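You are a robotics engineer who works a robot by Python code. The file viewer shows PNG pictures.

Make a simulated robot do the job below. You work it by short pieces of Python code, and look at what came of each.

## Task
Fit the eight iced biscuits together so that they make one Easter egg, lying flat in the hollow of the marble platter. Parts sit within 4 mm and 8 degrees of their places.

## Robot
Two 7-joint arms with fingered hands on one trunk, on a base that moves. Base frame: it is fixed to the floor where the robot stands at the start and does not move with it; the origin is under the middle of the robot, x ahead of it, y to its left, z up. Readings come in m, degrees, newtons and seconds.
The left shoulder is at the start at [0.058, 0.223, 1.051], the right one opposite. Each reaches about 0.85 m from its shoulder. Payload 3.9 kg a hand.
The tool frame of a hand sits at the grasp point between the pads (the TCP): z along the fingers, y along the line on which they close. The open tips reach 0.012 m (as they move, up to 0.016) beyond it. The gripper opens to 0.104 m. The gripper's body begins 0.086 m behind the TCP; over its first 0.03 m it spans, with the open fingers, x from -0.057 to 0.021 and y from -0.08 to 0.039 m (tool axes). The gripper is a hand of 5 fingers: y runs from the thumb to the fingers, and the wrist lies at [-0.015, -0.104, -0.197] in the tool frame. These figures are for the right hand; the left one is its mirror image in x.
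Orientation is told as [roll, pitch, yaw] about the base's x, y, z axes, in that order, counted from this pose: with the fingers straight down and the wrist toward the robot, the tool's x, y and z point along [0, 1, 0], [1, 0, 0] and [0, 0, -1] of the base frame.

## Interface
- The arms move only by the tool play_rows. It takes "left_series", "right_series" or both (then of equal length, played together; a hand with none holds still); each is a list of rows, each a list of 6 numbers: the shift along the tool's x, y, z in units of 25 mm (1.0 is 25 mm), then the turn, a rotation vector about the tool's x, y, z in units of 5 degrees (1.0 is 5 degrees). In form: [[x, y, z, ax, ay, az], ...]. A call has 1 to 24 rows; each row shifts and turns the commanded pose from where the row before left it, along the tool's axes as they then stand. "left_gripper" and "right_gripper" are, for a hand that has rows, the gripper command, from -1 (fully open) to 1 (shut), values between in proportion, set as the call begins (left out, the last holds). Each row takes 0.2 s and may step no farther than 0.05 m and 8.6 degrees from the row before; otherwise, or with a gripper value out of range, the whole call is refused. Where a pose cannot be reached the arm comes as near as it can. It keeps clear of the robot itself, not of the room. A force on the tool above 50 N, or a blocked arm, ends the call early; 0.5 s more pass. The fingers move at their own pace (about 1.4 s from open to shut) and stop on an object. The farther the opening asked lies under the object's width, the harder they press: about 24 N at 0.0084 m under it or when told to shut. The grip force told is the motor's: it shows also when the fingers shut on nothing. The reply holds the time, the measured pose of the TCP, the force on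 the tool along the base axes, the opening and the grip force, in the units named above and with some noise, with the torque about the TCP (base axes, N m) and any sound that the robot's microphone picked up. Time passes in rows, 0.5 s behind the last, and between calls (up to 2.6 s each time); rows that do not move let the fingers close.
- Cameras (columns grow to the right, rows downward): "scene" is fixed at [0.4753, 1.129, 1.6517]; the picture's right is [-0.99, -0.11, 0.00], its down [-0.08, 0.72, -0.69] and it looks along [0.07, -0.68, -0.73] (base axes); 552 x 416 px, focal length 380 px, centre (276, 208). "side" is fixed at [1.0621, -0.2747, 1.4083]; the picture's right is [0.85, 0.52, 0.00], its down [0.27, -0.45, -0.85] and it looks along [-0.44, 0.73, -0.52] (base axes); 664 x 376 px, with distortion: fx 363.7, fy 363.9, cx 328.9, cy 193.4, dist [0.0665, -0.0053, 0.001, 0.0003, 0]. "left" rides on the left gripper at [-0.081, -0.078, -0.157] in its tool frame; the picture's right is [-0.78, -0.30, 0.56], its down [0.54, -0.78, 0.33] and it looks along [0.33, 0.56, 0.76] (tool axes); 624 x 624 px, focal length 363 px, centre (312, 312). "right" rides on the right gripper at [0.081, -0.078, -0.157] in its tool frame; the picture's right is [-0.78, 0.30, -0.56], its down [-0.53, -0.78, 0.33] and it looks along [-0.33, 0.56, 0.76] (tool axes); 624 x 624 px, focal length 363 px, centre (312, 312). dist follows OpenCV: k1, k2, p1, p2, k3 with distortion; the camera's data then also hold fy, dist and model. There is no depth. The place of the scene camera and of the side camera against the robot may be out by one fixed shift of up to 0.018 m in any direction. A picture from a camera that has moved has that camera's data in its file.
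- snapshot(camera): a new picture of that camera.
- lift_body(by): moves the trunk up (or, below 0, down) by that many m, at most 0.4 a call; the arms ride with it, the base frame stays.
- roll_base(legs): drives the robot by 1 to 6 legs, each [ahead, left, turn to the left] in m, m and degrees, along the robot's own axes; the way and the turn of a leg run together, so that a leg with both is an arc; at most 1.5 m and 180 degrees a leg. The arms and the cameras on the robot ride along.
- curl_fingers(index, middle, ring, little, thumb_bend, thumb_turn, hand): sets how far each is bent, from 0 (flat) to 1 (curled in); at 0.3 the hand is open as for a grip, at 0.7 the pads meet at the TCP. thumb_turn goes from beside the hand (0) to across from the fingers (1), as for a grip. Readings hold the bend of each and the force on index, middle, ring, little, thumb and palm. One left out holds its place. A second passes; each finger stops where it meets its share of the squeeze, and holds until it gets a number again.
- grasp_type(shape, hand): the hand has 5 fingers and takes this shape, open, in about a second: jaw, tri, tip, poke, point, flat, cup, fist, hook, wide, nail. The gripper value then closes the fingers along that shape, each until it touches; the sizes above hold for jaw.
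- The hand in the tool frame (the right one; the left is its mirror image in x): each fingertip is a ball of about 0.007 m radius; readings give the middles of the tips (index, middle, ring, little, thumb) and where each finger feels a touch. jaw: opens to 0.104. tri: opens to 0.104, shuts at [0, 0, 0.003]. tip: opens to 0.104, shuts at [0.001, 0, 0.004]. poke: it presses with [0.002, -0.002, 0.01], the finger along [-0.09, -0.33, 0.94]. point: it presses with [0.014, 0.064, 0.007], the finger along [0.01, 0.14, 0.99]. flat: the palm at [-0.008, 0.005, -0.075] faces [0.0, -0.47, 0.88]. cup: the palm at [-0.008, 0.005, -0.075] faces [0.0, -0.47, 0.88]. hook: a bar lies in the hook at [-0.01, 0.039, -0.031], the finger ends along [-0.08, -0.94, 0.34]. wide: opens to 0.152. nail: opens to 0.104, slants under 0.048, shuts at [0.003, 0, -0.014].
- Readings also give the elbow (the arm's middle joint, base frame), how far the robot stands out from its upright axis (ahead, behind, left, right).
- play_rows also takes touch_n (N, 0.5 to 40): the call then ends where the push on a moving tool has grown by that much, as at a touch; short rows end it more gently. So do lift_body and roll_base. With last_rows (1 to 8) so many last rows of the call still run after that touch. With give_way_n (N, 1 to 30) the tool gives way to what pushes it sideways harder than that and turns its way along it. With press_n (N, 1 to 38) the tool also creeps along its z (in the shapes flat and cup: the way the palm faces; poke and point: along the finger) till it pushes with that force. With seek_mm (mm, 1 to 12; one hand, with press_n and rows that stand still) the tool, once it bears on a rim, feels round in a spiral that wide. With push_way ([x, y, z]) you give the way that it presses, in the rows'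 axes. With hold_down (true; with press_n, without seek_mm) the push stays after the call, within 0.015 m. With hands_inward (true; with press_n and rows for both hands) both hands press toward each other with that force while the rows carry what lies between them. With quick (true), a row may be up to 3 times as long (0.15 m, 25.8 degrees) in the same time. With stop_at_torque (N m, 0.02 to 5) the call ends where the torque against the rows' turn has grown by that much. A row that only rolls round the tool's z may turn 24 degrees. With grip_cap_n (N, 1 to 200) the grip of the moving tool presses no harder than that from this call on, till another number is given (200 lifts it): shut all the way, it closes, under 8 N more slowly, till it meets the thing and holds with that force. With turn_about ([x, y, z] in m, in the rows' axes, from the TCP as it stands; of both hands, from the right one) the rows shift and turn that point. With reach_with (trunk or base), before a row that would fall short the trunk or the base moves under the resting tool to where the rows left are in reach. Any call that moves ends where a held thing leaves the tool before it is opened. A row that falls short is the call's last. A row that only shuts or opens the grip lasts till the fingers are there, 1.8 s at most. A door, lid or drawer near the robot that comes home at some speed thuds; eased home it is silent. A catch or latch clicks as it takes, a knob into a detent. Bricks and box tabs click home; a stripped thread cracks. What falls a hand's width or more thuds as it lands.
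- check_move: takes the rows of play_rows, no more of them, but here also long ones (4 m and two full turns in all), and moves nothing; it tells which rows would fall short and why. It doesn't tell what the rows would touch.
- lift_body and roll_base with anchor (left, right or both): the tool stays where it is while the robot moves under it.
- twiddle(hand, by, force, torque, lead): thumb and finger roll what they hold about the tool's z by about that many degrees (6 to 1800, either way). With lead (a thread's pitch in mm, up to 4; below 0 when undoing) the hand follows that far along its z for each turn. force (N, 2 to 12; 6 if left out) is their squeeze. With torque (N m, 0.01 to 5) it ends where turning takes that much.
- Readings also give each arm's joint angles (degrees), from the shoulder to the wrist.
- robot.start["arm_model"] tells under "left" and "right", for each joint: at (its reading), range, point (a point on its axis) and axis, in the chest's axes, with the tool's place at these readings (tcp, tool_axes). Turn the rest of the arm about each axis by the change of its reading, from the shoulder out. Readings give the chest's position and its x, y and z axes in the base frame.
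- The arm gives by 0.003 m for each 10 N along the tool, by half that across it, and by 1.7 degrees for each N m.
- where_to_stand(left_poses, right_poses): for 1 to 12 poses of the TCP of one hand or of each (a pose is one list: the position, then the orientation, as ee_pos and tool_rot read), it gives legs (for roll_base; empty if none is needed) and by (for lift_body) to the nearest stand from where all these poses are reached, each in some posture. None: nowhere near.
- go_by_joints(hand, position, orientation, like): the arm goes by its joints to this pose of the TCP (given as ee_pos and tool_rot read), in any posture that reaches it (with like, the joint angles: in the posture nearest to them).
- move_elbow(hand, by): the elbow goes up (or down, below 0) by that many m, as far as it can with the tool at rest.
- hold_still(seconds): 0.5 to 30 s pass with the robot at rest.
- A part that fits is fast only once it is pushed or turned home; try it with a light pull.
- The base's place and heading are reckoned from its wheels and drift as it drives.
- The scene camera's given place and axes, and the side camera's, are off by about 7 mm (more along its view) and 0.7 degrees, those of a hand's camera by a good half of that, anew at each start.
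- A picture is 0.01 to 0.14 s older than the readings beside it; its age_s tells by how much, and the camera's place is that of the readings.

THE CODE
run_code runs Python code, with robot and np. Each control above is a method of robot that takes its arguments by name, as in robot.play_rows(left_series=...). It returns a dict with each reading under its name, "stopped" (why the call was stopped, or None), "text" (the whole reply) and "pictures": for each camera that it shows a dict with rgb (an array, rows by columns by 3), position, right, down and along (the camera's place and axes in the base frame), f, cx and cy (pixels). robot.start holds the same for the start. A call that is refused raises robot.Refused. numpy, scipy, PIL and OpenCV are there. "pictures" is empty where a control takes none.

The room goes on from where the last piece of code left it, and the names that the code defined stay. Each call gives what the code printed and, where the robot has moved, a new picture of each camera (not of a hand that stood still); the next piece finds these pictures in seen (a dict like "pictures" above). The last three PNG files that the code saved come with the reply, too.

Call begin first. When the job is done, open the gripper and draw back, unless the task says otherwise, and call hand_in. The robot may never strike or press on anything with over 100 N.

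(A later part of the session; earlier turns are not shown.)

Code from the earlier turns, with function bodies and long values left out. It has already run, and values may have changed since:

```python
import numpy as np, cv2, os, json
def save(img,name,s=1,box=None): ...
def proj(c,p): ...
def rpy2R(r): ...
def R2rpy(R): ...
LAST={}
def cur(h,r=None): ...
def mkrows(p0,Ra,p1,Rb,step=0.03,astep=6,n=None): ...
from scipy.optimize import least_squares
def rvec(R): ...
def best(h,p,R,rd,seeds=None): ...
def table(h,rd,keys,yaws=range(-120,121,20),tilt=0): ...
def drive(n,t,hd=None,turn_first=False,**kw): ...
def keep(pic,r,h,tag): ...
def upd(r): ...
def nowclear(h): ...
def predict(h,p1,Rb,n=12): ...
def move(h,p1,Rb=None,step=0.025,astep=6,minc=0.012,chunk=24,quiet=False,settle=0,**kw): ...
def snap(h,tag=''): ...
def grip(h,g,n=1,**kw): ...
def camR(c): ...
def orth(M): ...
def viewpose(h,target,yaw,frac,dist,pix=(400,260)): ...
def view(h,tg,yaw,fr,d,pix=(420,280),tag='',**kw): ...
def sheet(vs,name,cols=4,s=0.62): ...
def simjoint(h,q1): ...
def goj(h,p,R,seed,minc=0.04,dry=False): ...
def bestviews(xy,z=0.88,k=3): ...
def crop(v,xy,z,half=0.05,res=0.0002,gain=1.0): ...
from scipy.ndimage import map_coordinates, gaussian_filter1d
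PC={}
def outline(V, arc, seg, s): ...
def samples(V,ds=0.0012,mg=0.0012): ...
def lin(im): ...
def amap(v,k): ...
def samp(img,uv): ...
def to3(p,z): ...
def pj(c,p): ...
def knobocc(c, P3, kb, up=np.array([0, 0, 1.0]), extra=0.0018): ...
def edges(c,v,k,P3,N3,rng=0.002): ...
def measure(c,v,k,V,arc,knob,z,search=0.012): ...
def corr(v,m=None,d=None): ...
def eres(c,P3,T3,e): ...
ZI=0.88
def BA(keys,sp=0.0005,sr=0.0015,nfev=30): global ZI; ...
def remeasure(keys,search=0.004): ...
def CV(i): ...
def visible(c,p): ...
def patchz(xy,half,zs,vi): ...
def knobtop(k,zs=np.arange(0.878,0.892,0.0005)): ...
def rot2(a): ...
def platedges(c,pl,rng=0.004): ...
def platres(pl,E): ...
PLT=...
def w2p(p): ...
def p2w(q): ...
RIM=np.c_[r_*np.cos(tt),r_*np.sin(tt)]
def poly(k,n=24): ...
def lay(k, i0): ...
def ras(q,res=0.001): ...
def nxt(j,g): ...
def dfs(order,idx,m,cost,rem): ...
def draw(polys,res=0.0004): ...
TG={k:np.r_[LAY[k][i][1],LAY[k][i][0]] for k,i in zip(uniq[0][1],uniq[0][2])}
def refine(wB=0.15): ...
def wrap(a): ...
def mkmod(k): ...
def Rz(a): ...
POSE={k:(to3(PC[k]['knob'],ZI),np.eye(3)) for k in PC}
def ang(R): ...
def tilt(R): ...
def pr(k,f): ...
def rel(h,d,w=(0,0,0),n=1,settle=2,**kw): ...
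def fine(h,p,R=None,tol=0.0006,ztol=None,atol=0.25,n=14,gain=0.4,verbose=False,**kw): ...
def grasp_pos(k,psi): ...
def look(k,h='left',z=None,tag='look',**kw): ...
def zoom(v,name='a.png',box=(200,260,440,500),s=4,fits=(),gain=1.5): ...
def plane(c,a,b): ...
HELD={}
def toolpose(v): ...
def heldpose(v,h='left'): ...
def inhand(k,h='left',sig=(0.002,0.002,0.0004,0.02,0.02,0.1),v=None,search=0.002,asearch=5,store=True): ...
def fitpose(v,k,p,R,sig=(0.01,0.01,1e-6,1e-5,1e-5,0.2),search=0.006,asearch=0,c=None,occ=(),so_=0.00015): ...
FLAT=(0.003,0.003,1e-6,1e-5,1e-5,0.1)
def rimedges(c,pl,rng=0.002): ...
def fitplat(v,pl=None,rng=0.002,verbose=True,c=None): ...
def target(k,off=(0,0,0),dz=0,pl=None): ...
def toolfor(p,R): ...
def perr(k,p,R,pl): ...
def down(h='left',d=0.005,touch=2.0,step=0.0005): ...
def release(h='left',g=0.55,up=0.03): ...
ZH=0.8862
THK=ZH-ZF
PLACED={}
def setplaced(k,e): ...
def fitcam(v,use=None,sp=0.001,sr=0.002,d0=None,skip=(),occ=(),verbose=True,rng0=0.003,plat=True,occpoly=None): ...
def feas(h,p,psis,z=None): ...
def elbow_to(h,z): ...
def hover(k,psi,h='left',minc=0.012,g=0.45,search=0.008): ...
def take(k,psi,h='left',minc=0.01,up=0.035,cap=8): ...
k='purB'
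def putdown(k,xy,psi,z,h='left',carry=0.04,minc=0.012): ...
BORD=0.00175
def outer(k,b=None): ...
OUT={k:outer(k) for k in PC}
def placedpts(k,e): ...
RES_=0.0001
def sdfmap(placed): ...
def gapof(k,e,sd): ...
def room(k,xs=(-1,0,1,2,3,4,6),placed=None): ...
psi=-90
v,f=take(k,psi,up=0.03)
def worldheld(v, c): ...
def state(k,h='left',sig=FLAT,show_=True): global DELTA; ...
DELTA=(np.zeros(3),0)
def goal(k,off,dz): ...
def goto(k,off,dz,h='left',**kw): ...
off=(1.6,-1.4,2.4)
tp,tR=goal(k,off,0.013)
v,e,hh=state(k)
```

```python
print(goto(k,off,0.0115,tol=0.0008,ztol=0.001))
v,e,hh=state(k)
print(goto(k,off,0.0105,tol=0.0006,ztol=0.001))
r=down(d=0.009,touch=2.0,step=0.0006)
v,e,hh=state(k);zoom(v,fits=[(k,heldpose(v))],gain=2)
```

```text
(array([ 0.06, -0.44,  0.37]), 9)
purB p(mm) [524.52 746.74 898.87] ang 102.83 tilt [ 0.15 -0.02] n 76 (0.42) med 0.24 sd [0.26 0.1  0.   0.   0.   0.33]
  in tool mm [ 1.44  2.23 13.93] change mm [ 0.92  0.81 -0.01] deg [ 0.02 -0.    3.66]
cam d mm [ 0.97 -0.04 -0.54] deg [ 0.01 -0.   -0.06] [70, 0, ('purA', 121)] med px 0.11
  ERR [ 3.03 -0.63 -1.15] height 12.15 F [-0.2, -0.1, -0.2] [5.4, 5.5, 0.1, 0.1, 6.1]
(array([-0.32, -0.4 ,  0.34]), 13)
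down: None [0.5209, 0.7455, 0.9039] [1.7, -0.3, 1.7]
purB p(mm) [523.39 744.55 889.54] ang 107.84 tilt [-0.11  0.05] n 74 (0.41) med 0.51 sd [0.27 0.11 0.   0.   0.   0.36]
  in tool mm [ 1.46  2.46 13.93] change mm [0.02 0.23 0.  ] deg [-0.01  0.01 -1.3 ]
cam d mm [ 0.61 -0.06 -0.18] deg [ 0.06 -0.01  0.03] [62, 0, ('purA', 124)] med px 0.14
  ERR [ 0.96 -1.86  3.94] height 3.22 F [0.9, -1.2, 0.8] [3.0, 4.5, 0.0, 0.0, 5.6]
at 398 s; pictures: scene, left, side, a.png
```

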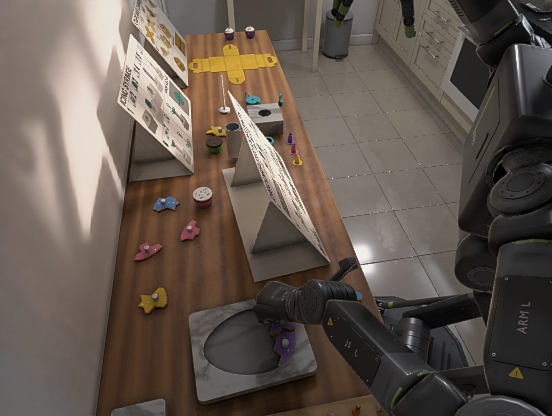

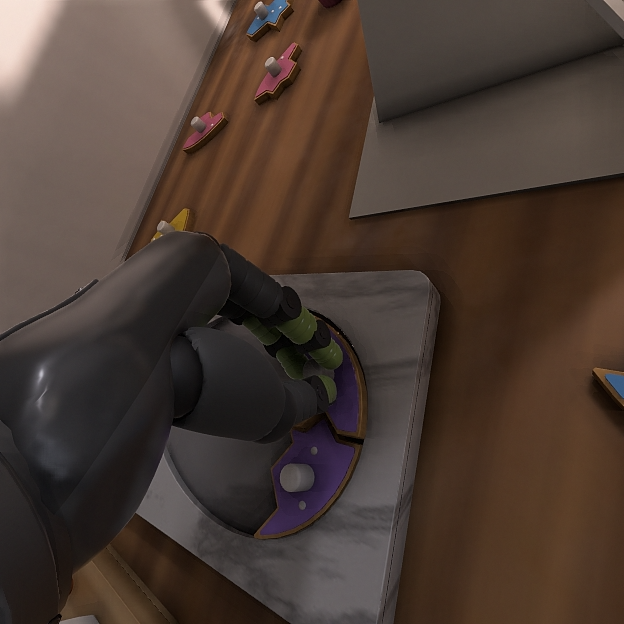

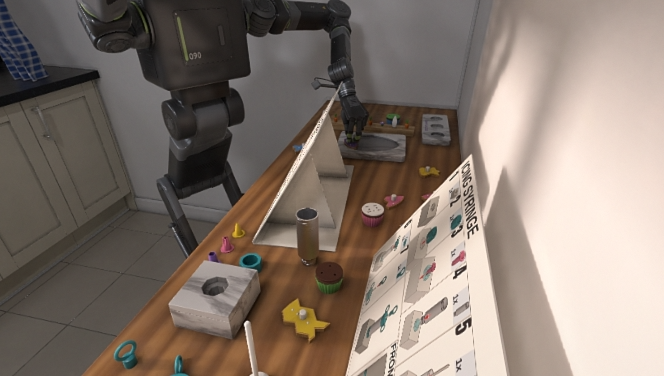

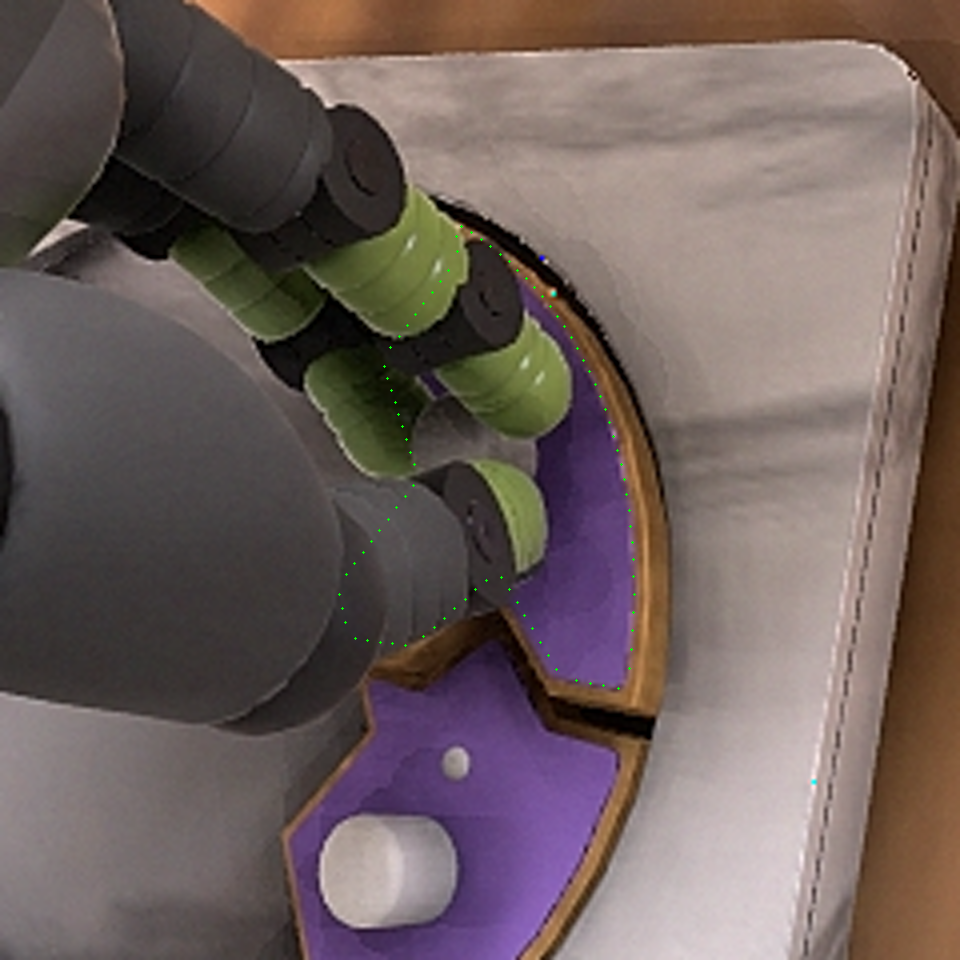

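```python
S6=(0.002,0.002,0.0005,0.08,0.08,0.1)
print(LAST['left_fingertips'],LAST.get('left_touch'))
v,e,hh=state(k,sig=S6)
r=down(d=0.004,touch=2.0,step=0.0005)
v,e,hh=state(k,sig=S6);zoom(v,fits=[(k,heldpose(v))],gain=2)
```

```text
[[-0.0101, 0.0047, 0.0041], [0.0102, 0.01, 0.0042], [0.0261, -0.0053, -0.0647], [0.0368, -0.0058, -0.0693], [-0.0001, -0.0079, 0.0033]] [[-0.0058, 0.0041, 0.0033], [0.0053, 0.0057, 0.0049], None, None, [0.0004, -0.0042, 0.0041]]
purB p(mm) [523.55 745.16 889.69] ang 109.17 tilt [-0.85 -8.28] n 75 (0.41) med 0.21 sd [0.57 0.16 0.49 1.74 2.92 0.75]
  in tool mm [ 1.89  2.25 13.89] change mm [ 0.43 -0.22 -0.04] deg [ 3.81  7.47 -1.08]
cam d mm [ 0.52 -0.07 -0.22] deg [ 0.05 -0.02  0.02] [62, 0, ('purA', 117)] med px 0.13
  ERR [ 1.22 -1.37  5.27] height 3.32 F [0.2, -0.6, 0.6] [3.0, 4.4, 0.0, 0.0, 5.6]
down: stopped in row 5 (left hand): the force  [0.5211, 0.7466, 0.9014] [1.7, 1.3, 1.2]
purB p(mm) [524.43 745.66 888.1 ] ang 107.89 tilt [-1.78 -8.16] n 79 (0.43) med 0.14 sd [0.44 0.11 0.49 1.64 2.25 0.67]
  in tool mm [ 1.82  2.63 13.86] change mm [-0.07  0.39 -0.04] deg [-0.71  0.36  1.43]
cam d mm [ 0.26 -0.78 -0.33] deg [ 0.05 -0.01  0.02] [60, 0, ('purA', 135)] med px 0.13
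  ERR [ 1.7  -1.78  3.98] height 1.60 F [0.9, 0.3, 0.5] [3.4, 5.4, 0.0, 0.1, 5.8]
at 401 s; pictures: scene, side, a.png
```

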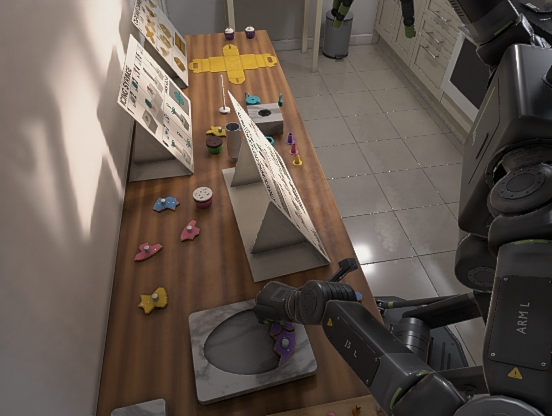

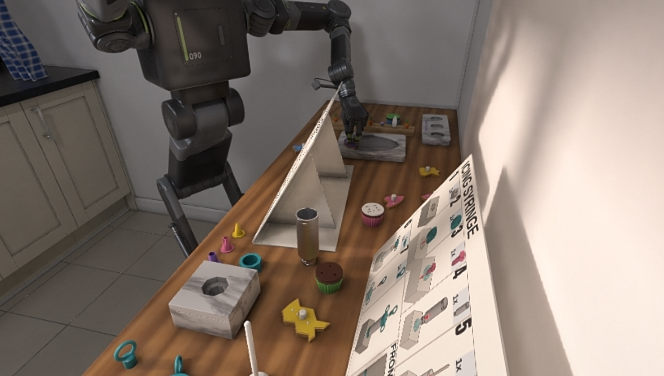

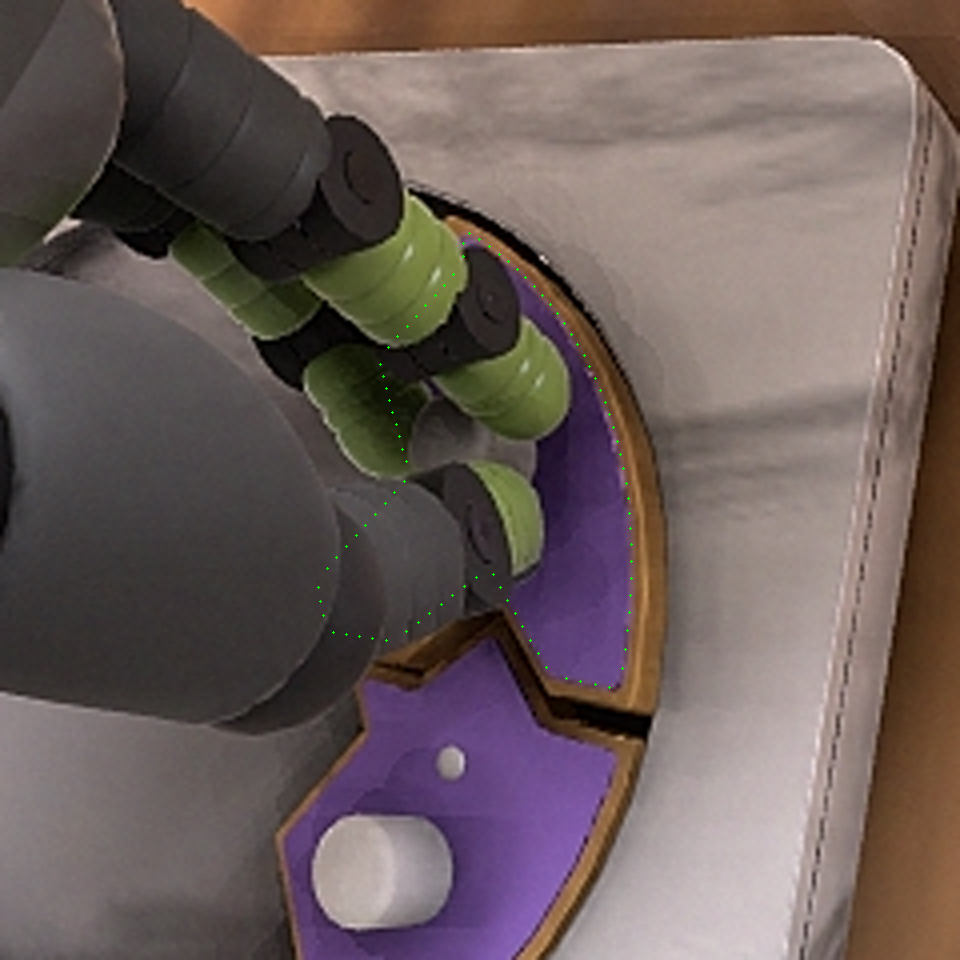

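```python
POSE[k]=target(k,e,0,PLT)
def survey(keys,v=None,fixed=(),sig6=True,upd_=True):
    if v is None: robot.hold_still(seconds=0.5);v=snap('left','survey')
    c,d=fitcam(v,use=list(fixed),skip=[x for x in keys if x not in fixed]);out={}
    for kk in keys:
        oc=[POSE[x][0] for x in keys if x!=kk]
        f=fitpose(v,kk,*POSE[kk],c=c,search=0.003,asearch=5,occ=oc)
        if f is None or f['frac']<0.3: print(kk,'not seen');continue
        e=perr(kk,f['p'],f['R'],PLT);f6=fitpose(v,kk,f['p'],f['R'],c=c,search=0,sig=(0.003,0.003,0.003,0.1,0.1,0.1),occ=oc)
        print('%6s err %s frac %.2f med %.2f | 6d: dz %.1f(%.1f) tilt %s'%(kk,np.round(e,2),f['frac'],f['med'],(f6['p'][2]-ZH)*1000,f6['sd'][2]*1000,np.round(np.degrees(f6['R'][:2,2]),1)))
        out[kk]=e
        if upd_: setplaced(kk,e)
    return v,c,out
release()
move('left',[0.56,0.80,0.96],[0,15,-35],settle=2)
v,c,out=survey(['purA','purB'])
save(crop(c,p2w([-0.04,0]),ZH,0.07,0.00015,2.0),'a.png')
```

```text
open 0.0228 [0.0, 0.0, 0.0, 0.0, 0.0, 0.0] [-0.3, 0.3, -0.6]
left pos [0.5216, 0.7465, 0.9299] rot [-0.3, -0.3, -32.6] F [0.9, 0.5, -0.1] w 0.0228 q [46.9, 89.1, -75.5, 128.7, 44.7, -36.9, 42.5] elb [0.2794, 1.043, 1.2439] clr (0.094, 'sign_b', 8) chest [0.075, 0.53, 1.2592]
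left pos [0.558, 0.8007, 0.9619] rot [-0.3, 15.1, -35.1] F [-0.1, 0.8, 0.3] w 0.0228 q [55.1, 84.6, -67.7, 113.6, 78.2, -58.3, 10.9] elb [0.2994, 1.0325, 1.238] clr (0.085, 'sign_b', 8) chest [0.0752, 0.5301, 1.2592]
cam d mm [-0.43 -0.28 -1.1 ] deg [-0.02  0.02 -0.11] [160, 46] med px 0.11
  purA err [-0.64 -0.05  0.82] frac 0.98 med 0.10 | 6d: dz 0.5(1.4) tilt [-1.5 -0.1]
  purB err [ 0.77 -1.18  1.99] frac 0.98 med 0.18 | 6d: dz 0.4(1.4) tilt [ 2.3 -0.6]
at 407 s; pictures: scene, left, side, a.png
```

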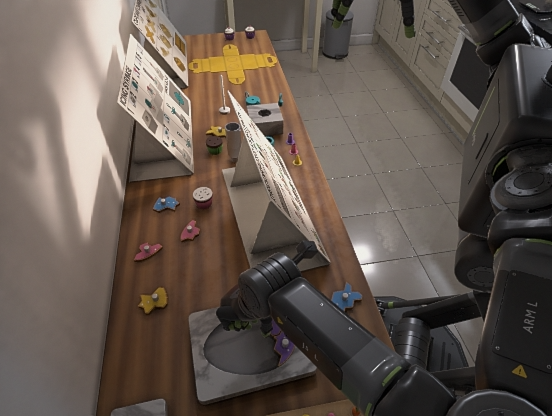

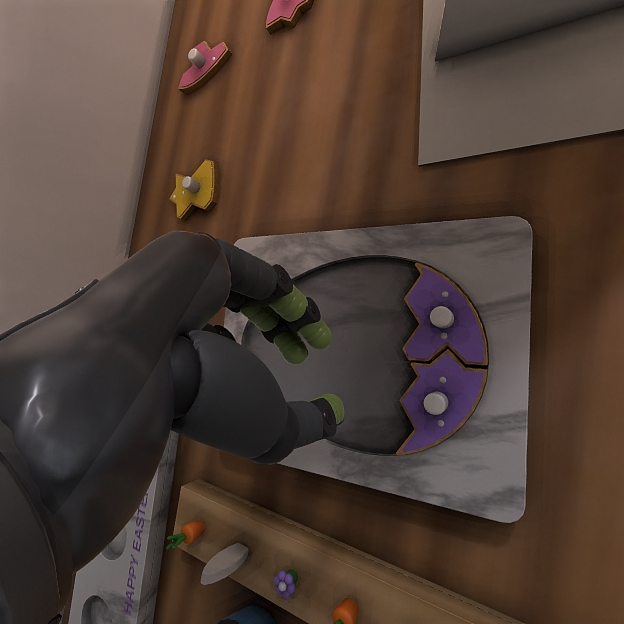

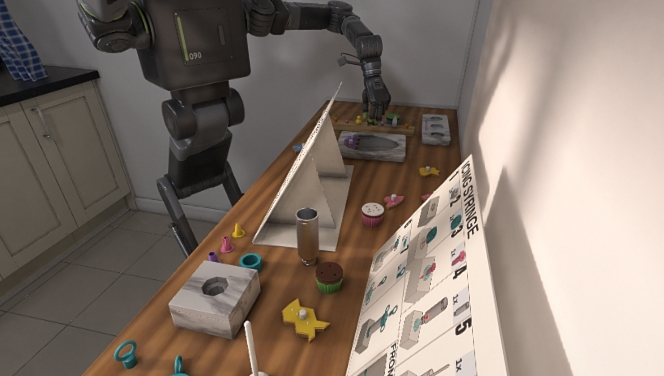

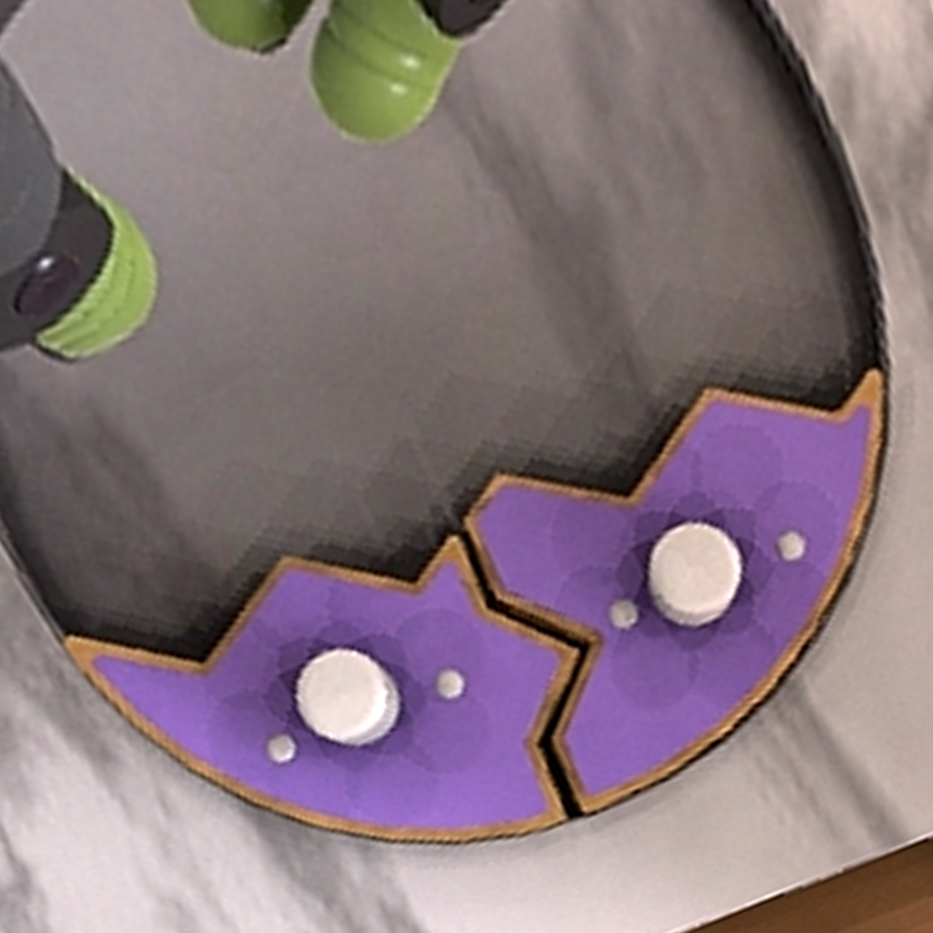

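```python
def knobcheck(c,p,R,hk=0.013):
    im=crop(c,p[:2],p[2]+hk,0.012,0.0001).astype(float);sat=(im.max(2)-im.min(2))/im.max(2)
    away=p[:2]-c['position'][:2];a=np.linspace(0,2*np.pi,72,endpoint=False);rs_=np.arange(40,90);pts=[]
    for t in a:
        d=np.array([np.cos(t),np.sin(t)])
        if d@away<-0.02: continue
        s=map_coordinates(im.min(2)-0.5*(im.max(2)-im.min(2)),[119.5-d[0]*rs_,119.5-d[1]*rs_],order=1);j=np.argmin(gaussian_filter1d(s,3,order=1));pts.append(d*rs_[j]*1e-4)
    pts=np.array(pts);so=least_squares(lambda x:np.r_[(np.linalg.norm(pts-x[:2],axis=1)-x[2])/2e-4,(x[2]-0.0063)/1e-4],[0,0,0.0063],loss='soft_l1',x_scale=1e-3)
    return np.round(R[:2,:2].T@so.x[:2]*1000,2),round(so.x[2]*1000,2),len(pts)
for kk in ('purA','purB'): print(kk,knobcheck(c,*POSE[kk]))
for kk,ii in [('purA',(14,15,16)),('purB',(12,2,7)),('yelA',(13,12,16)),('pinkA',(17,16,15)),('pinkB',(15,14)),('blue1',(18,16)),('blue2',(21,22))]:
    print(kk,[knobcheck(CV(i),to3(PC[kk]['knob'],ZI),np.eye(3)) for i in ii])
def tips(r,h='left'): return np.round(np.array(r[h+'_fingertips'])[[0,1,4]]*1000,1).tolist(),np.array(r[h+'_finger forces'])[[0,1,4]].tolist()
psi=-40
v,f=hover(k,psi)
p=grasp_pos(k,psi)
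r=move('left',p+[0,0,0.003],[0,0,psi],step=0.005,touch_n=4,quiet=True);print(fine('left',p,[0,0,psi],tol=0.0008,ztol=0.0007,n=25,gain=0.3))
r=grip('left',1,grip_cap_n=4,n=9);print(tips(r),r['left_width'],r['left_gripper_force'])
for i in range(6):
    r=robot.hold_still(seconds=1.5);upd(r);print(tips(r),r['left_gripper_force'])
```

```text
purA (array([ 0.  , -0.04]), np.float64(6.48), 46)
purB (array([0.22, 0.08]), np.float64(6.53), 48)
purA [(array([-0.06,  0.17]), np.float64(6.44), 42), (array([0.02, 0.07]), np.float64(6.44), 72), (array([ 0.05, -0.07]), np.float64(6.43), 45)]
purB [(array([-0.13,  0.02]), np.float64(6.44), 41), (array([-0.52, -0.09]), np.float64(6.32), 38), (array([-0.32, -0.09]), np.float64(6.29), 37)]
yelA [(array([-0.28,  0.26]), np.float64(6.32), 40), (array([-0.2 ,  0.23]), np.float64(6.26), 39), (array([-0.26, -0.11]), np.float64(6.39), 39)]
pinkA [(array([-0.37,  0.2 ]), np.float64(6.4), 41), (array([-0.28,  0.24]), np.float64(6.4), 41), (array([-0.23,  0.2 ]), np.float64(6.33), 39)]
pinkB [(array([-0.38, -0.09]), np.float64(6.01), 38), (array([-0.42,  0.22]), np.float64(6.28), 38)]
blue1 [(array([-0.2 ,  0.45]), np.float64(6.31), 38), (array([-0.28,  0.51]), np.float64(6.32), 38)]
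blue2 [(array([-0.22,  0.1 ]), np.float64(6.44), 43), (array([-0.14,  0.11]), np.float64(6.37), 43)]
left pos [0.5236, 0.7442, 0.9538] rot [0.1, 0.1, -40.3] F [-0.1, 0.5, 0.2] w 0.0268 q [48.5, 90.6, -71.6, 127.9, 60.4, -36.7, 24.1] elb [0.2714, 1.043, 1.2534] clr (0.096, 'sign_b', 3) chest [0.0751, 0.5301, 1.2592]
purB p(mm) [523.79 745.22 886.2 ] ang 106.28 tilt [-0.  0.] n 117 (0.64) med 0.20 sd [0.1  0.07 0.   0.   0.   0.18]
(array([-0.63, -1.06, -2.  ]), 24)
([[-9.1, 10.2, 4.1], [8.6, 10.4, 3.4], [-1.0, -10.1, 4.2]], [1.4, 2.5, 4.1]) 0.0021 3.2
([[-9.1, 10.2, 4.1], [9.7, 10.8, 3.9], [-1.0, -10.1, 4.2]], [1.7, 2.9, 4.5]) 3.7
([[-9.4, 9.2, 3.9], [9.7, 10.8, 3.9], [-1.0, -10.1, 4.2]], [1.7, 2.9, 4.4]) 4.1
([[-9.4, 9.2, 3.9], [9.7, 10.8, 3.9], [-1.0, -10.1, 4.2]], [1.8, 2.9, 4.5]) 3.6
([[-9.4, 9.2, 3.9], [9.7, 10.8, 3.9], [-1.0, -10.1, 4.2]], [2.1, 2.8, 4.5]) 3.2
([[-8.7, 10.5, 3.6], [8.3, 11.5, 3.8], [-1.0, -10.1, 4.2]], [2.7, 4.0, 4.1]) 3.2
([[-8.7, 10.5, 3.6], [8.3, 11.5, 3.8], [-1.0, -10.1, 4.2]], [2.6, 4.0, 4.1]) 2.8
at 441 s; pictures: scene, left, side
```

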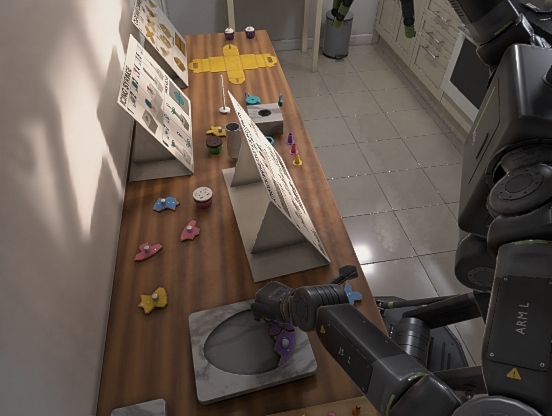

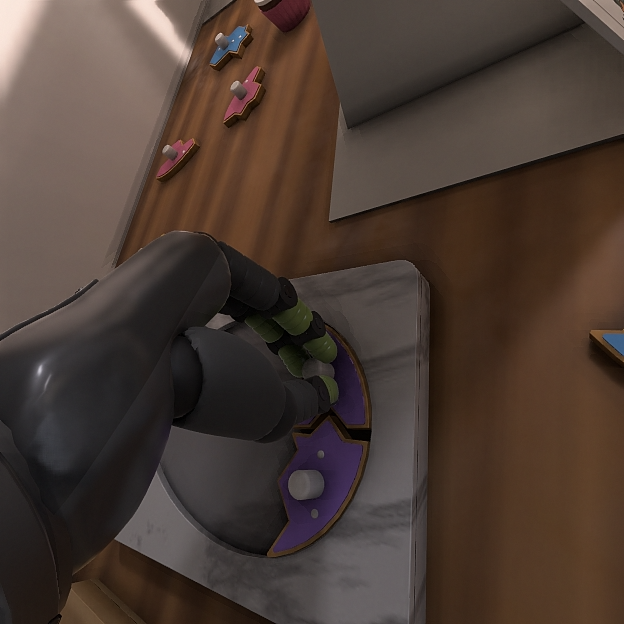

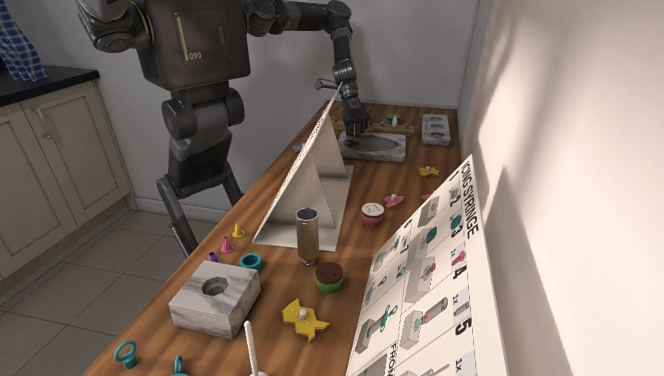

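```python
def sethand(k,h='left'):
    robot.hold_still(seconds=0.5);v=snap(h,'grip');c,d=fitcam(v,skip=[k])
    f=fitpose(v,k,*POSE[k],c=c,asearch=10,sig=(0.01,0.01,0.0002,1e-5,1e-5,0.2),search=0.003);pr(k,f)
    c0=corr(v);Q=camR(c0)@camR(c).T;p=c0['position']+Q@(f['p']-c['position']);R=Q@f['R']
    tp,tR=toolpose(v);HELD.update(p=tR.T@(p-tp),R=tR.T@R,k=k);print('in tool',np.round(HELD['p']*1000,2))
def shift(k,e,goal_e,dz=0,h='left',touch=None,gain=1.0):
    # move the held piece by (goal_e - e) in the platter frame, about its knob
    d=to3(rot2(PLT[2])@(np.array(goal_e[:2])-e[:2])/1000,dz/1000)*gain;da=(goal_e[2]-e[2])*gain
    p0,Ra=cur(h);kn=p0+Ra@HELD['p'];Rb=Rz(np.radians(da))@Ra;p1=kn+d-Rb@HELD['p']
    kw={'touch_n':touch} if touch else {}
    r=robot.play_rows(**{h+'_series':mkrows(p0,Ra,p1,Rb,0.001,1.0)+[[0]*6]*2},**kw);upd(r)
    if r['stopped']: print('  stop:',r['stopped'][:30],r[h+'_ft_force'])
    return r
sethand(k)
v,e,hh=state(k)
shift(k,e,(-0.4,-0.1,0),dz=1.0)
v,e,hh=state(k)
```

```text
cam d mm [ 0.72 -0.3  -0.25] deg [ 0.01 -0.02  0.02] [60, 0, ('purA', 167)] med px 0.12
purB p(mm) [525.89 743.73 886.22] ang 109.37 tilt [-0. -0.] n 81 (0.45) med 0.25 sd [0.21 0.07 0.2  0.   0.   0.27]
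in tool [ 0.4   2.68 12.06]
purB p(mm) [525.08 743.82 886.44] ang 109.07 tilt [0.02 0.01] n 59 (0.32) med 0.24 sd [0.19 0.12 0.   0.   0.   0.36]
  in tool mm [ 0.25  2.75 12.06] change mm [-0.15  0.06 -0.  ] deg [-0.    0.    0.28]
cam d mm [ 0.71 -0.35 -0.24] deg [ 0.01 -0.02  0.02] [60, 0, ('purA', 151)] med px 0.11
  ERR [ 2.23 -3.61  5.17] height 0.03 F [0.3, 0.4, -0.9] [2.7, 3.9, 0.0, 0.0, 4.1]
purB p(mm) [522.23 746.88 888.31] ang 105.54 tilt [-0.03  0.19] n 66 (0.36) med 0.28 sd [0.2  0.1  0.   0.   0.   0.28]
  in tool mm [ 0.42  2.8  12.06] change mm [0.17 0.05 0.  ] deg [ 0.01  0.   -1.66]
cam d mm [ 0.78 -0.78 -0.74] deg [-0.01 -0.01  0.05] [60, 0, ('purA', 134)] med px 0.1
  ERR [ 0.53 -0.16  1.66] height 1.38 F [-0.4, -0.2, 0.3] [2.0, 3.2, 0.0, 0.0, 4.2]
at 445 s; pictures: scene, left, side
```

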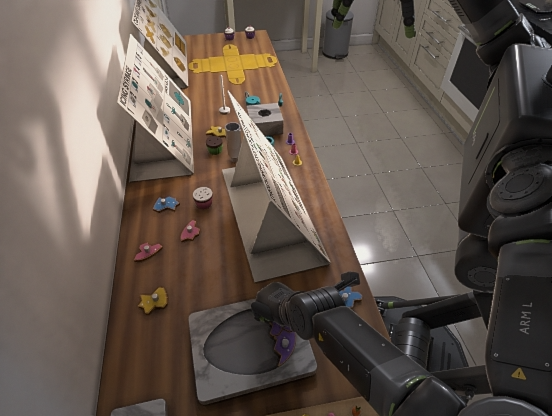

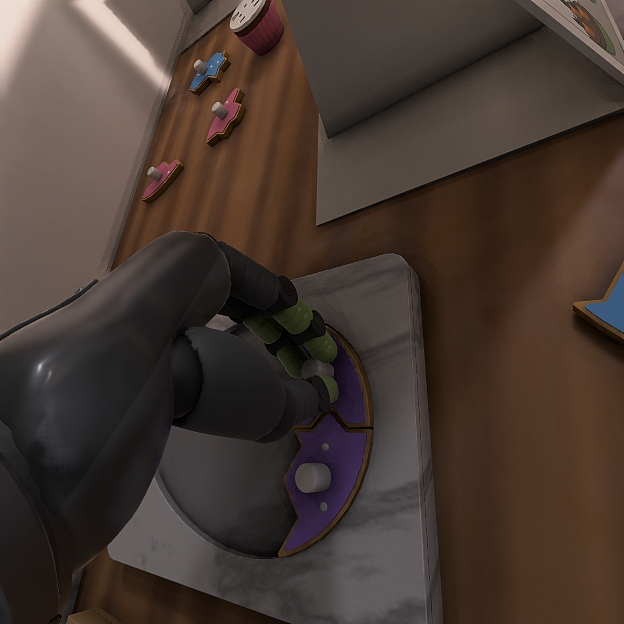

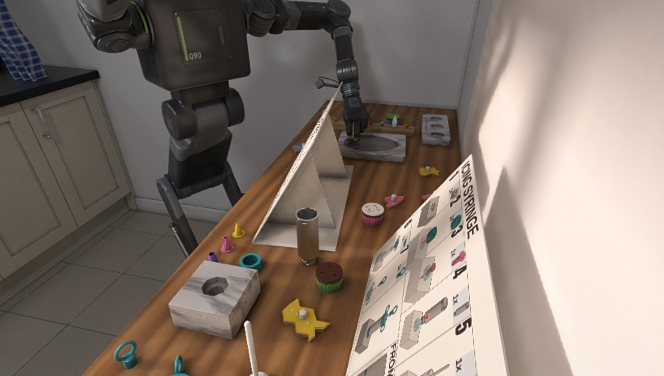

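```python
GOFF=np.array([0.0003,0.0018,0])
shift(k,e,(-0.6,-0.1,0),dz=-0.3)
v,e,hh=state(k)
if hh>0.7: down(d=0.002,touch=1.5);v,e,hh=state(k)
POSE[k]=target(k,e,0,PLT)
release()
move('left',[0.56,0.80,0.96],[0,15,-35],settle=2)
v,c,out=survey(['purA','purB'])
save(crop(c,p2w([-0.04,0]),ZH,0.07,0.00015,2.0),'a.png')
sd=room('yelA',xs=(-1,0,1,2,3,4))
```

```text
purB p(mm) [520.88 746.34 887.81] ang 103.80 tilt [0.08 0.33] n 69 (0.38) med 0.22 sd [0.19 0.09 0.   0.   0.   0.28]
  in tool mm [ 0.46  2.87 12.06] change mm [0.05 0.06 0.  ] deg [-0.   -0.    0.09]
cam d mm [ 1.15  0.15 -0.41] deg [ 0.   -0.01  0.06] [57, 0, ('purA', 121)] med px 0.18
  ERR [-0.21  0.61 -0.06] height 1.22 F [0.6, 0.5, -0.1] [2.0, 3.3, 0.0, 0.0, 3.9]
down: stopped in row 4 (left hand): the force  [0.5197, 0.7489, 0.8971] [0.2, -0.6, 0.1]
purB p(mm) [522.67 746.66 886.22] ang 101.86 tilt [-0.01  0.34] n 63 (0.35) med 0.29 sd [0.19 0.12 0.   0.   0.   0.33]
  in tool mm [ 0.85  2.72 12.06] change mm [ 0.39 -0.15  0.  ] deg [-0.01 -0.01  1.94]
cam d mm [ 0.13 -0.58 -0.63] deg [0.01 0.02 0.04] [55, 0, ('purA', 133)] med px 0.18
  ERR [ 0.27 -0.03 -2.03] height -0.66 F [-0.3, 0.0, 0.7] [1.9, 3.9, 0.0, 0.0, 4.8]
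open 0.0238 [0.0, 0.0, 0.0, 0.0, 0.1, 0.0] [0.8, 0.3, 0.9]
left pos [0.5196, 0.7487, 0.9287] rot [0.1, -0.1, -47.0] F [-0.7, 0.5, -0.6] w 0.0238 q [45.1, 89.8, -73.0, 124.4, 65.1, -30.8, 11.9] elb [0.2783, 1.0415, 1.2497] clr (0.106, 'sign_b', 3) chest [0.0751, 0.5301, 1.2592]
left pos [0.5605, 0.801, 0.9613] rot [0.3, 15.1, -34.7] F [-0.7, -0.6, 0.0] w 0.0238 q [52.8, 84.2, -65.3, 113.6, 77.0, -58.6, 11.4] elb [0.2994, 1.0341, 1.2365] clr (0.083, 'sign_b', 8) chest [0.0752, 0.5301, 1.2592]
cam d mm [-0.21 -0.38  0.65] deg [-0.02  0.01  0.02] [160, 47] med px 0.1
  purA err [ 0.22  0.91 -0.28] frac 0.98 med 0.09 | 6d: dz 0.4(1.3) tilt [-1.7  0.4]
  purB err [ 0.14  0.43 -1.86] frac 0.97 med 0.16 | 6d: dz 0.5(1.4) tilt [ 1.9 -0.5]
x -1 best gap -0.05 at y -0.4 ang -1.5
x 0 best gap 0.49 at y 0.0 ang -1.0
x 1 best gap 0.97 at y 0.8 ang -2.0
x 2 best gap 1.46 at y 1.4 ang -2.0
x 3 best gap 1.97 at y 2.0 ang -2.0
x 4 best gap 2.43 at y 2.6 ang -2.0
at 456 s; pictures: scene, left, side, a.png
```

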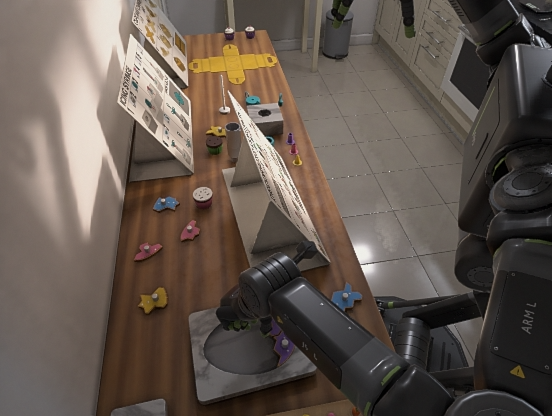

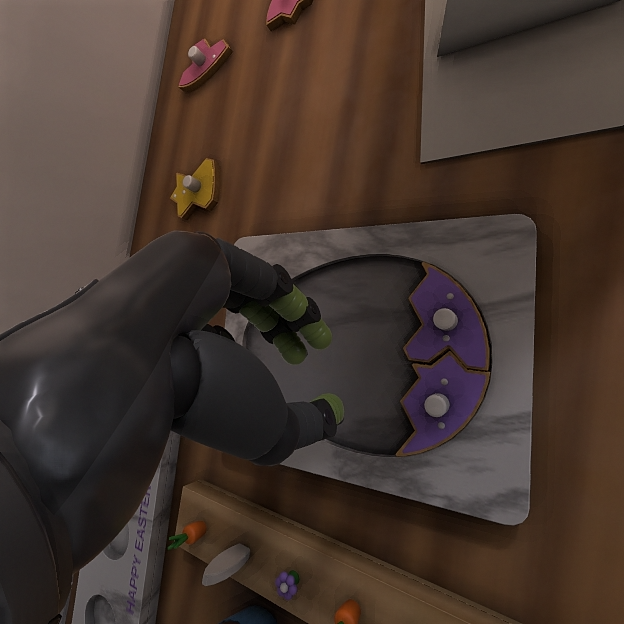

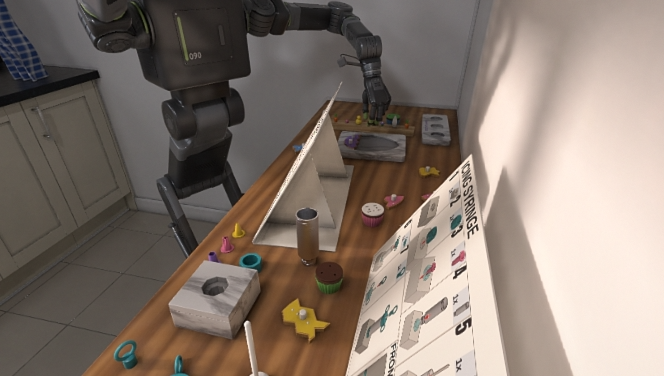

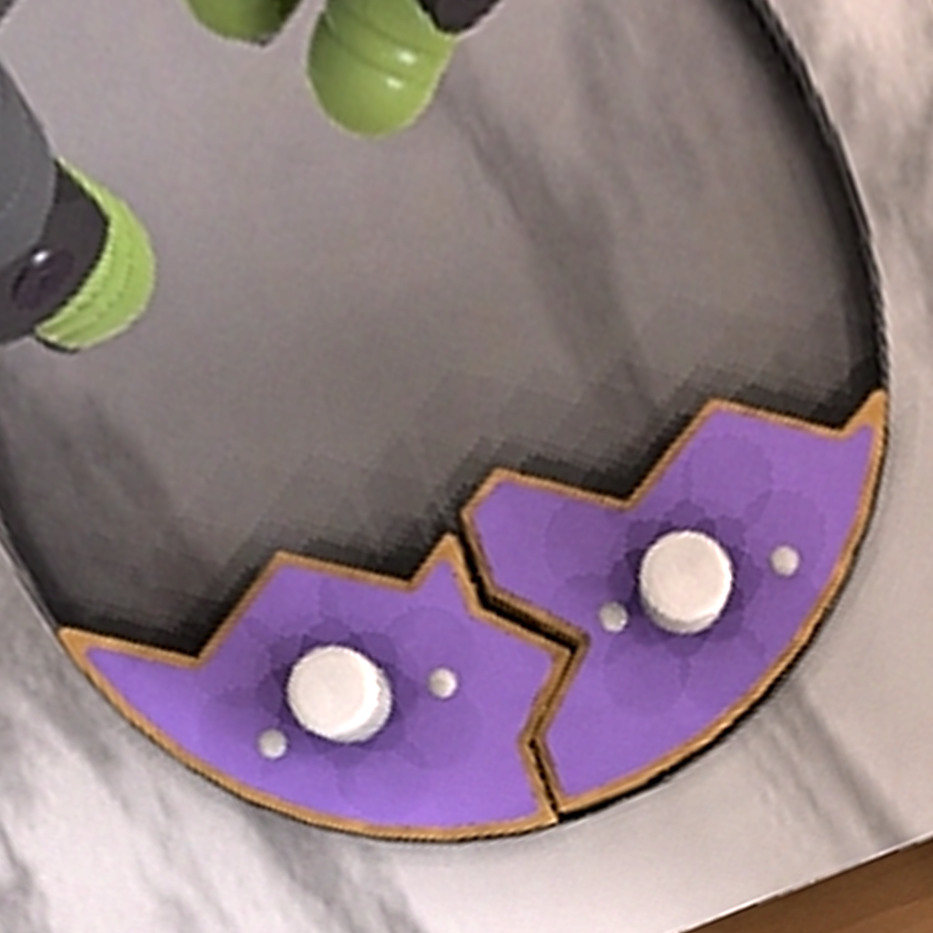

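```python
def settle_at(h,p,R,tol=0.0012,zlo=-0.0006,zhi=0.0012,n=12):
    # a few corrections; each lands with some scatter, so stop at the first good one
    for i in range(n):
        p0,Ra=cur(h);e=p-p0
        if np.linalg.norm(e[:2])<tol and zlo<-e[2]<zhi: break
        d=e*0.6;m=np.linalg.norm(d)
        if m<0.0006: d*=0.0006/m
        r=robot.play_rows(**{h+'_series':mkrows(p0,Ra,p0+d,R,0.002,2)+[[0]*6]*2});upd(r)
    return np.round((cur(h)[0]-p)*1000,1),i
def take(k,psi,h='left',minc=0.01,up=0.035,cap=5,inplat=False):
    p=grasp_pos(k,psi)
    r=move(h,p+[0,0,0.002],[0,0,psi],step=0.005,touch_n=4,minc=minc,quiet=True)
    if r['stopped']: print('touched on the way down',r[h+'_ee_pos'],p,r[h+'_ft_force'])
    if r['stopped'] and cur(h)[0][2]-p[2]>0.003: raise Exception('touched early')
    print('at knob',settle_at(h,p,rpy2R([0,0,psi])))
    r=grip(h,1,grip_cap_n=cap,n=10);print('grip',r[h+'_width'],tips(r,h),r[h+'_ft_force'])
    if inplat: sethand(k,h)
    else:
        v=snap(h,'grip');f=fitpose(v,k,*POSE[k],asearch=10,sig=(0.01,0.01,0.0005,1e-5,1e-5,0.2),search=0.003);pr(k,f)
        tp,tR=toolpose(v);HELD.update(p=tR.T@(f['p']-tp),R=tR.T@f['R'],k=k);print('in tool',np.round(HELD['p']*1000,2))
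    if min(np.array(r[h+'_finger forces'])[[0,1,4]])<0.6: raise Exception('a finger does not touch')
    if not up: return None,None
    r=move(h,cur(h)[0]+[0,0,up],step=0.008,minc=0.0,settle=2,quiet=True);print(tips(r,h))
    v,f=inhand(k,h,sig=FLAT);return v,f
k='yelA';psi=-42
move('left',[0.72,0.76,0.98],[0,0,psi],chunk=6)
v,f=hover(k,psi)
v,f=take(k,psi,up=0.055)
a=zoom(v,None,fits=[(k,(f['p'],f['R']))],s=3)
putdown(k,p2w([0.035,0.0]),5,ZH)
v,f=look(k);save(np.hstack([a,zoom(v,None,fits=[(k,POSE[k])],s=3)]),'a.png')
```

```text
left pos [0.7181, 0.7593, 0.9766] rot [-0.1, 0.1, -42.0] F [0.5, -0.2, 0.0] w 0.0238 q [59.9, 65.4, -62.2, 83.7, 86.6, -52.6, -14.3] elb [0.3811, 0.9762, 1.1893] clr (0.093, 'wall', 5) chest [0.0754, 0.53, 1.2571]
left pos [0.8058, 0.7137, 0.9404] rot [-0.2, 0.1, -42.2] F [-0.4, 0.5, -0.3] w 0.0276 q [64.8, 44.4, -61.4, 53.5, 85.9, -53.6, -27.5] elb [0.4488, 0.8788, 1.1594] clr (0.022, 'wall', 5) chest [0.0755, 0.5297, 1.2571]
yelA p(mm) [804.4  714.72 870.3 ] ang -0.00 tilt [0. 0.] n 151 (0.80) med 0.08 sd [0.06 0.05 0.   0.   0.   0.14]
at knob (array([-0.1,  1.2,  0.4]), 2)
grip 0.0042 ([[-9.0, 9.4, 3.9], [9.0, 9.1, 3.5], [-0.6, -10.8, 3.0]], [1.6, 2.8, 3.8]) [-0.5, -0.1, 0.0]
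yelA p(mm) [802.85 714.87 870.19] ang 1.59 tilt [0. 0.] n 80 (0.43) med 0.16 sd [0.3  0.08 0.46 0.   0.   0.29]
in tool [ 0.04  1.38 14.36]
([[-9.0, 9.4, 3.9], [9.0, 9.1, 3.5], [-0.6, -10.8, 3.0]], [2.1, 3.0, 4.3])
yelA p(mm) [803.97 713.81 926.13] ang 1.40 tilt [ 0.03 -0.11] n 83 (0.44) med 0.17 sd [0.08 0.09 0.   0.   0.   0.28]
  in tool mm [-0.1   1.28 14.36] change mm [-0.15 -0.1  -0.  ] deg [-0.    0.    0.21]
left pos [0.6077, 0.805, 0.9406] rot [-0.1, 0.2, 5.2] F [-0.5, 0.3, -0.9] w 0.0047 q [43.9, 81.1, -63.6, 117.7, 39.1, -59.5, 71.4] elb [0.3076, 1.0279, 1.219] clr (0.05, 'sign_b', 8) chest [0.0757, 0.5292, 1.2611]
down: stopped in row 14 (left hand): the force [0.6097, 0.8059, 0.9002] [1.1, 0.4, 0.8]
yelA p(mm) [611.27 806.87 885.73] ang 49.47 tilt [-0.11  0.25] n 79 (0.42) med 0.17 sd [0.1  0.08 0.   0.   0.   0.3 ]
  in tool mm [ 0.18  1.47 14.36] change mm [ 0.28  0.19 -0.  ] deg [-0.    0.   -0.88]
height at touch -0.47
open 0.0212 [0.2, 0.0, 0.0, 0.0, 0.0, 0.0] [-0.3, 0.0, 0.2]
left pos [0.6103, 0.806, 0.9292] rot [-0.1, -0.2, 5.0] F [0.1, -0.3, -0.1] w 0.0212 q [42.0, 80.6, -63.5, 116.7, 37.2, -58.0, 72.1] elb [0.3078, 1.0274, 1.2134] clr (0.056, 'sign_b', 8) chest [0.0759, 0.5291, 1.2611]
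yelA p(mm) [610.2 805.6 886.2] ang 48.98 tilt [-0. -0.] n 144 (0.77) med 0.10 sd [0.06 0.05 0.   0.   0.   0.15]
at 485 s; pictures: scene, left, side, a.png
```

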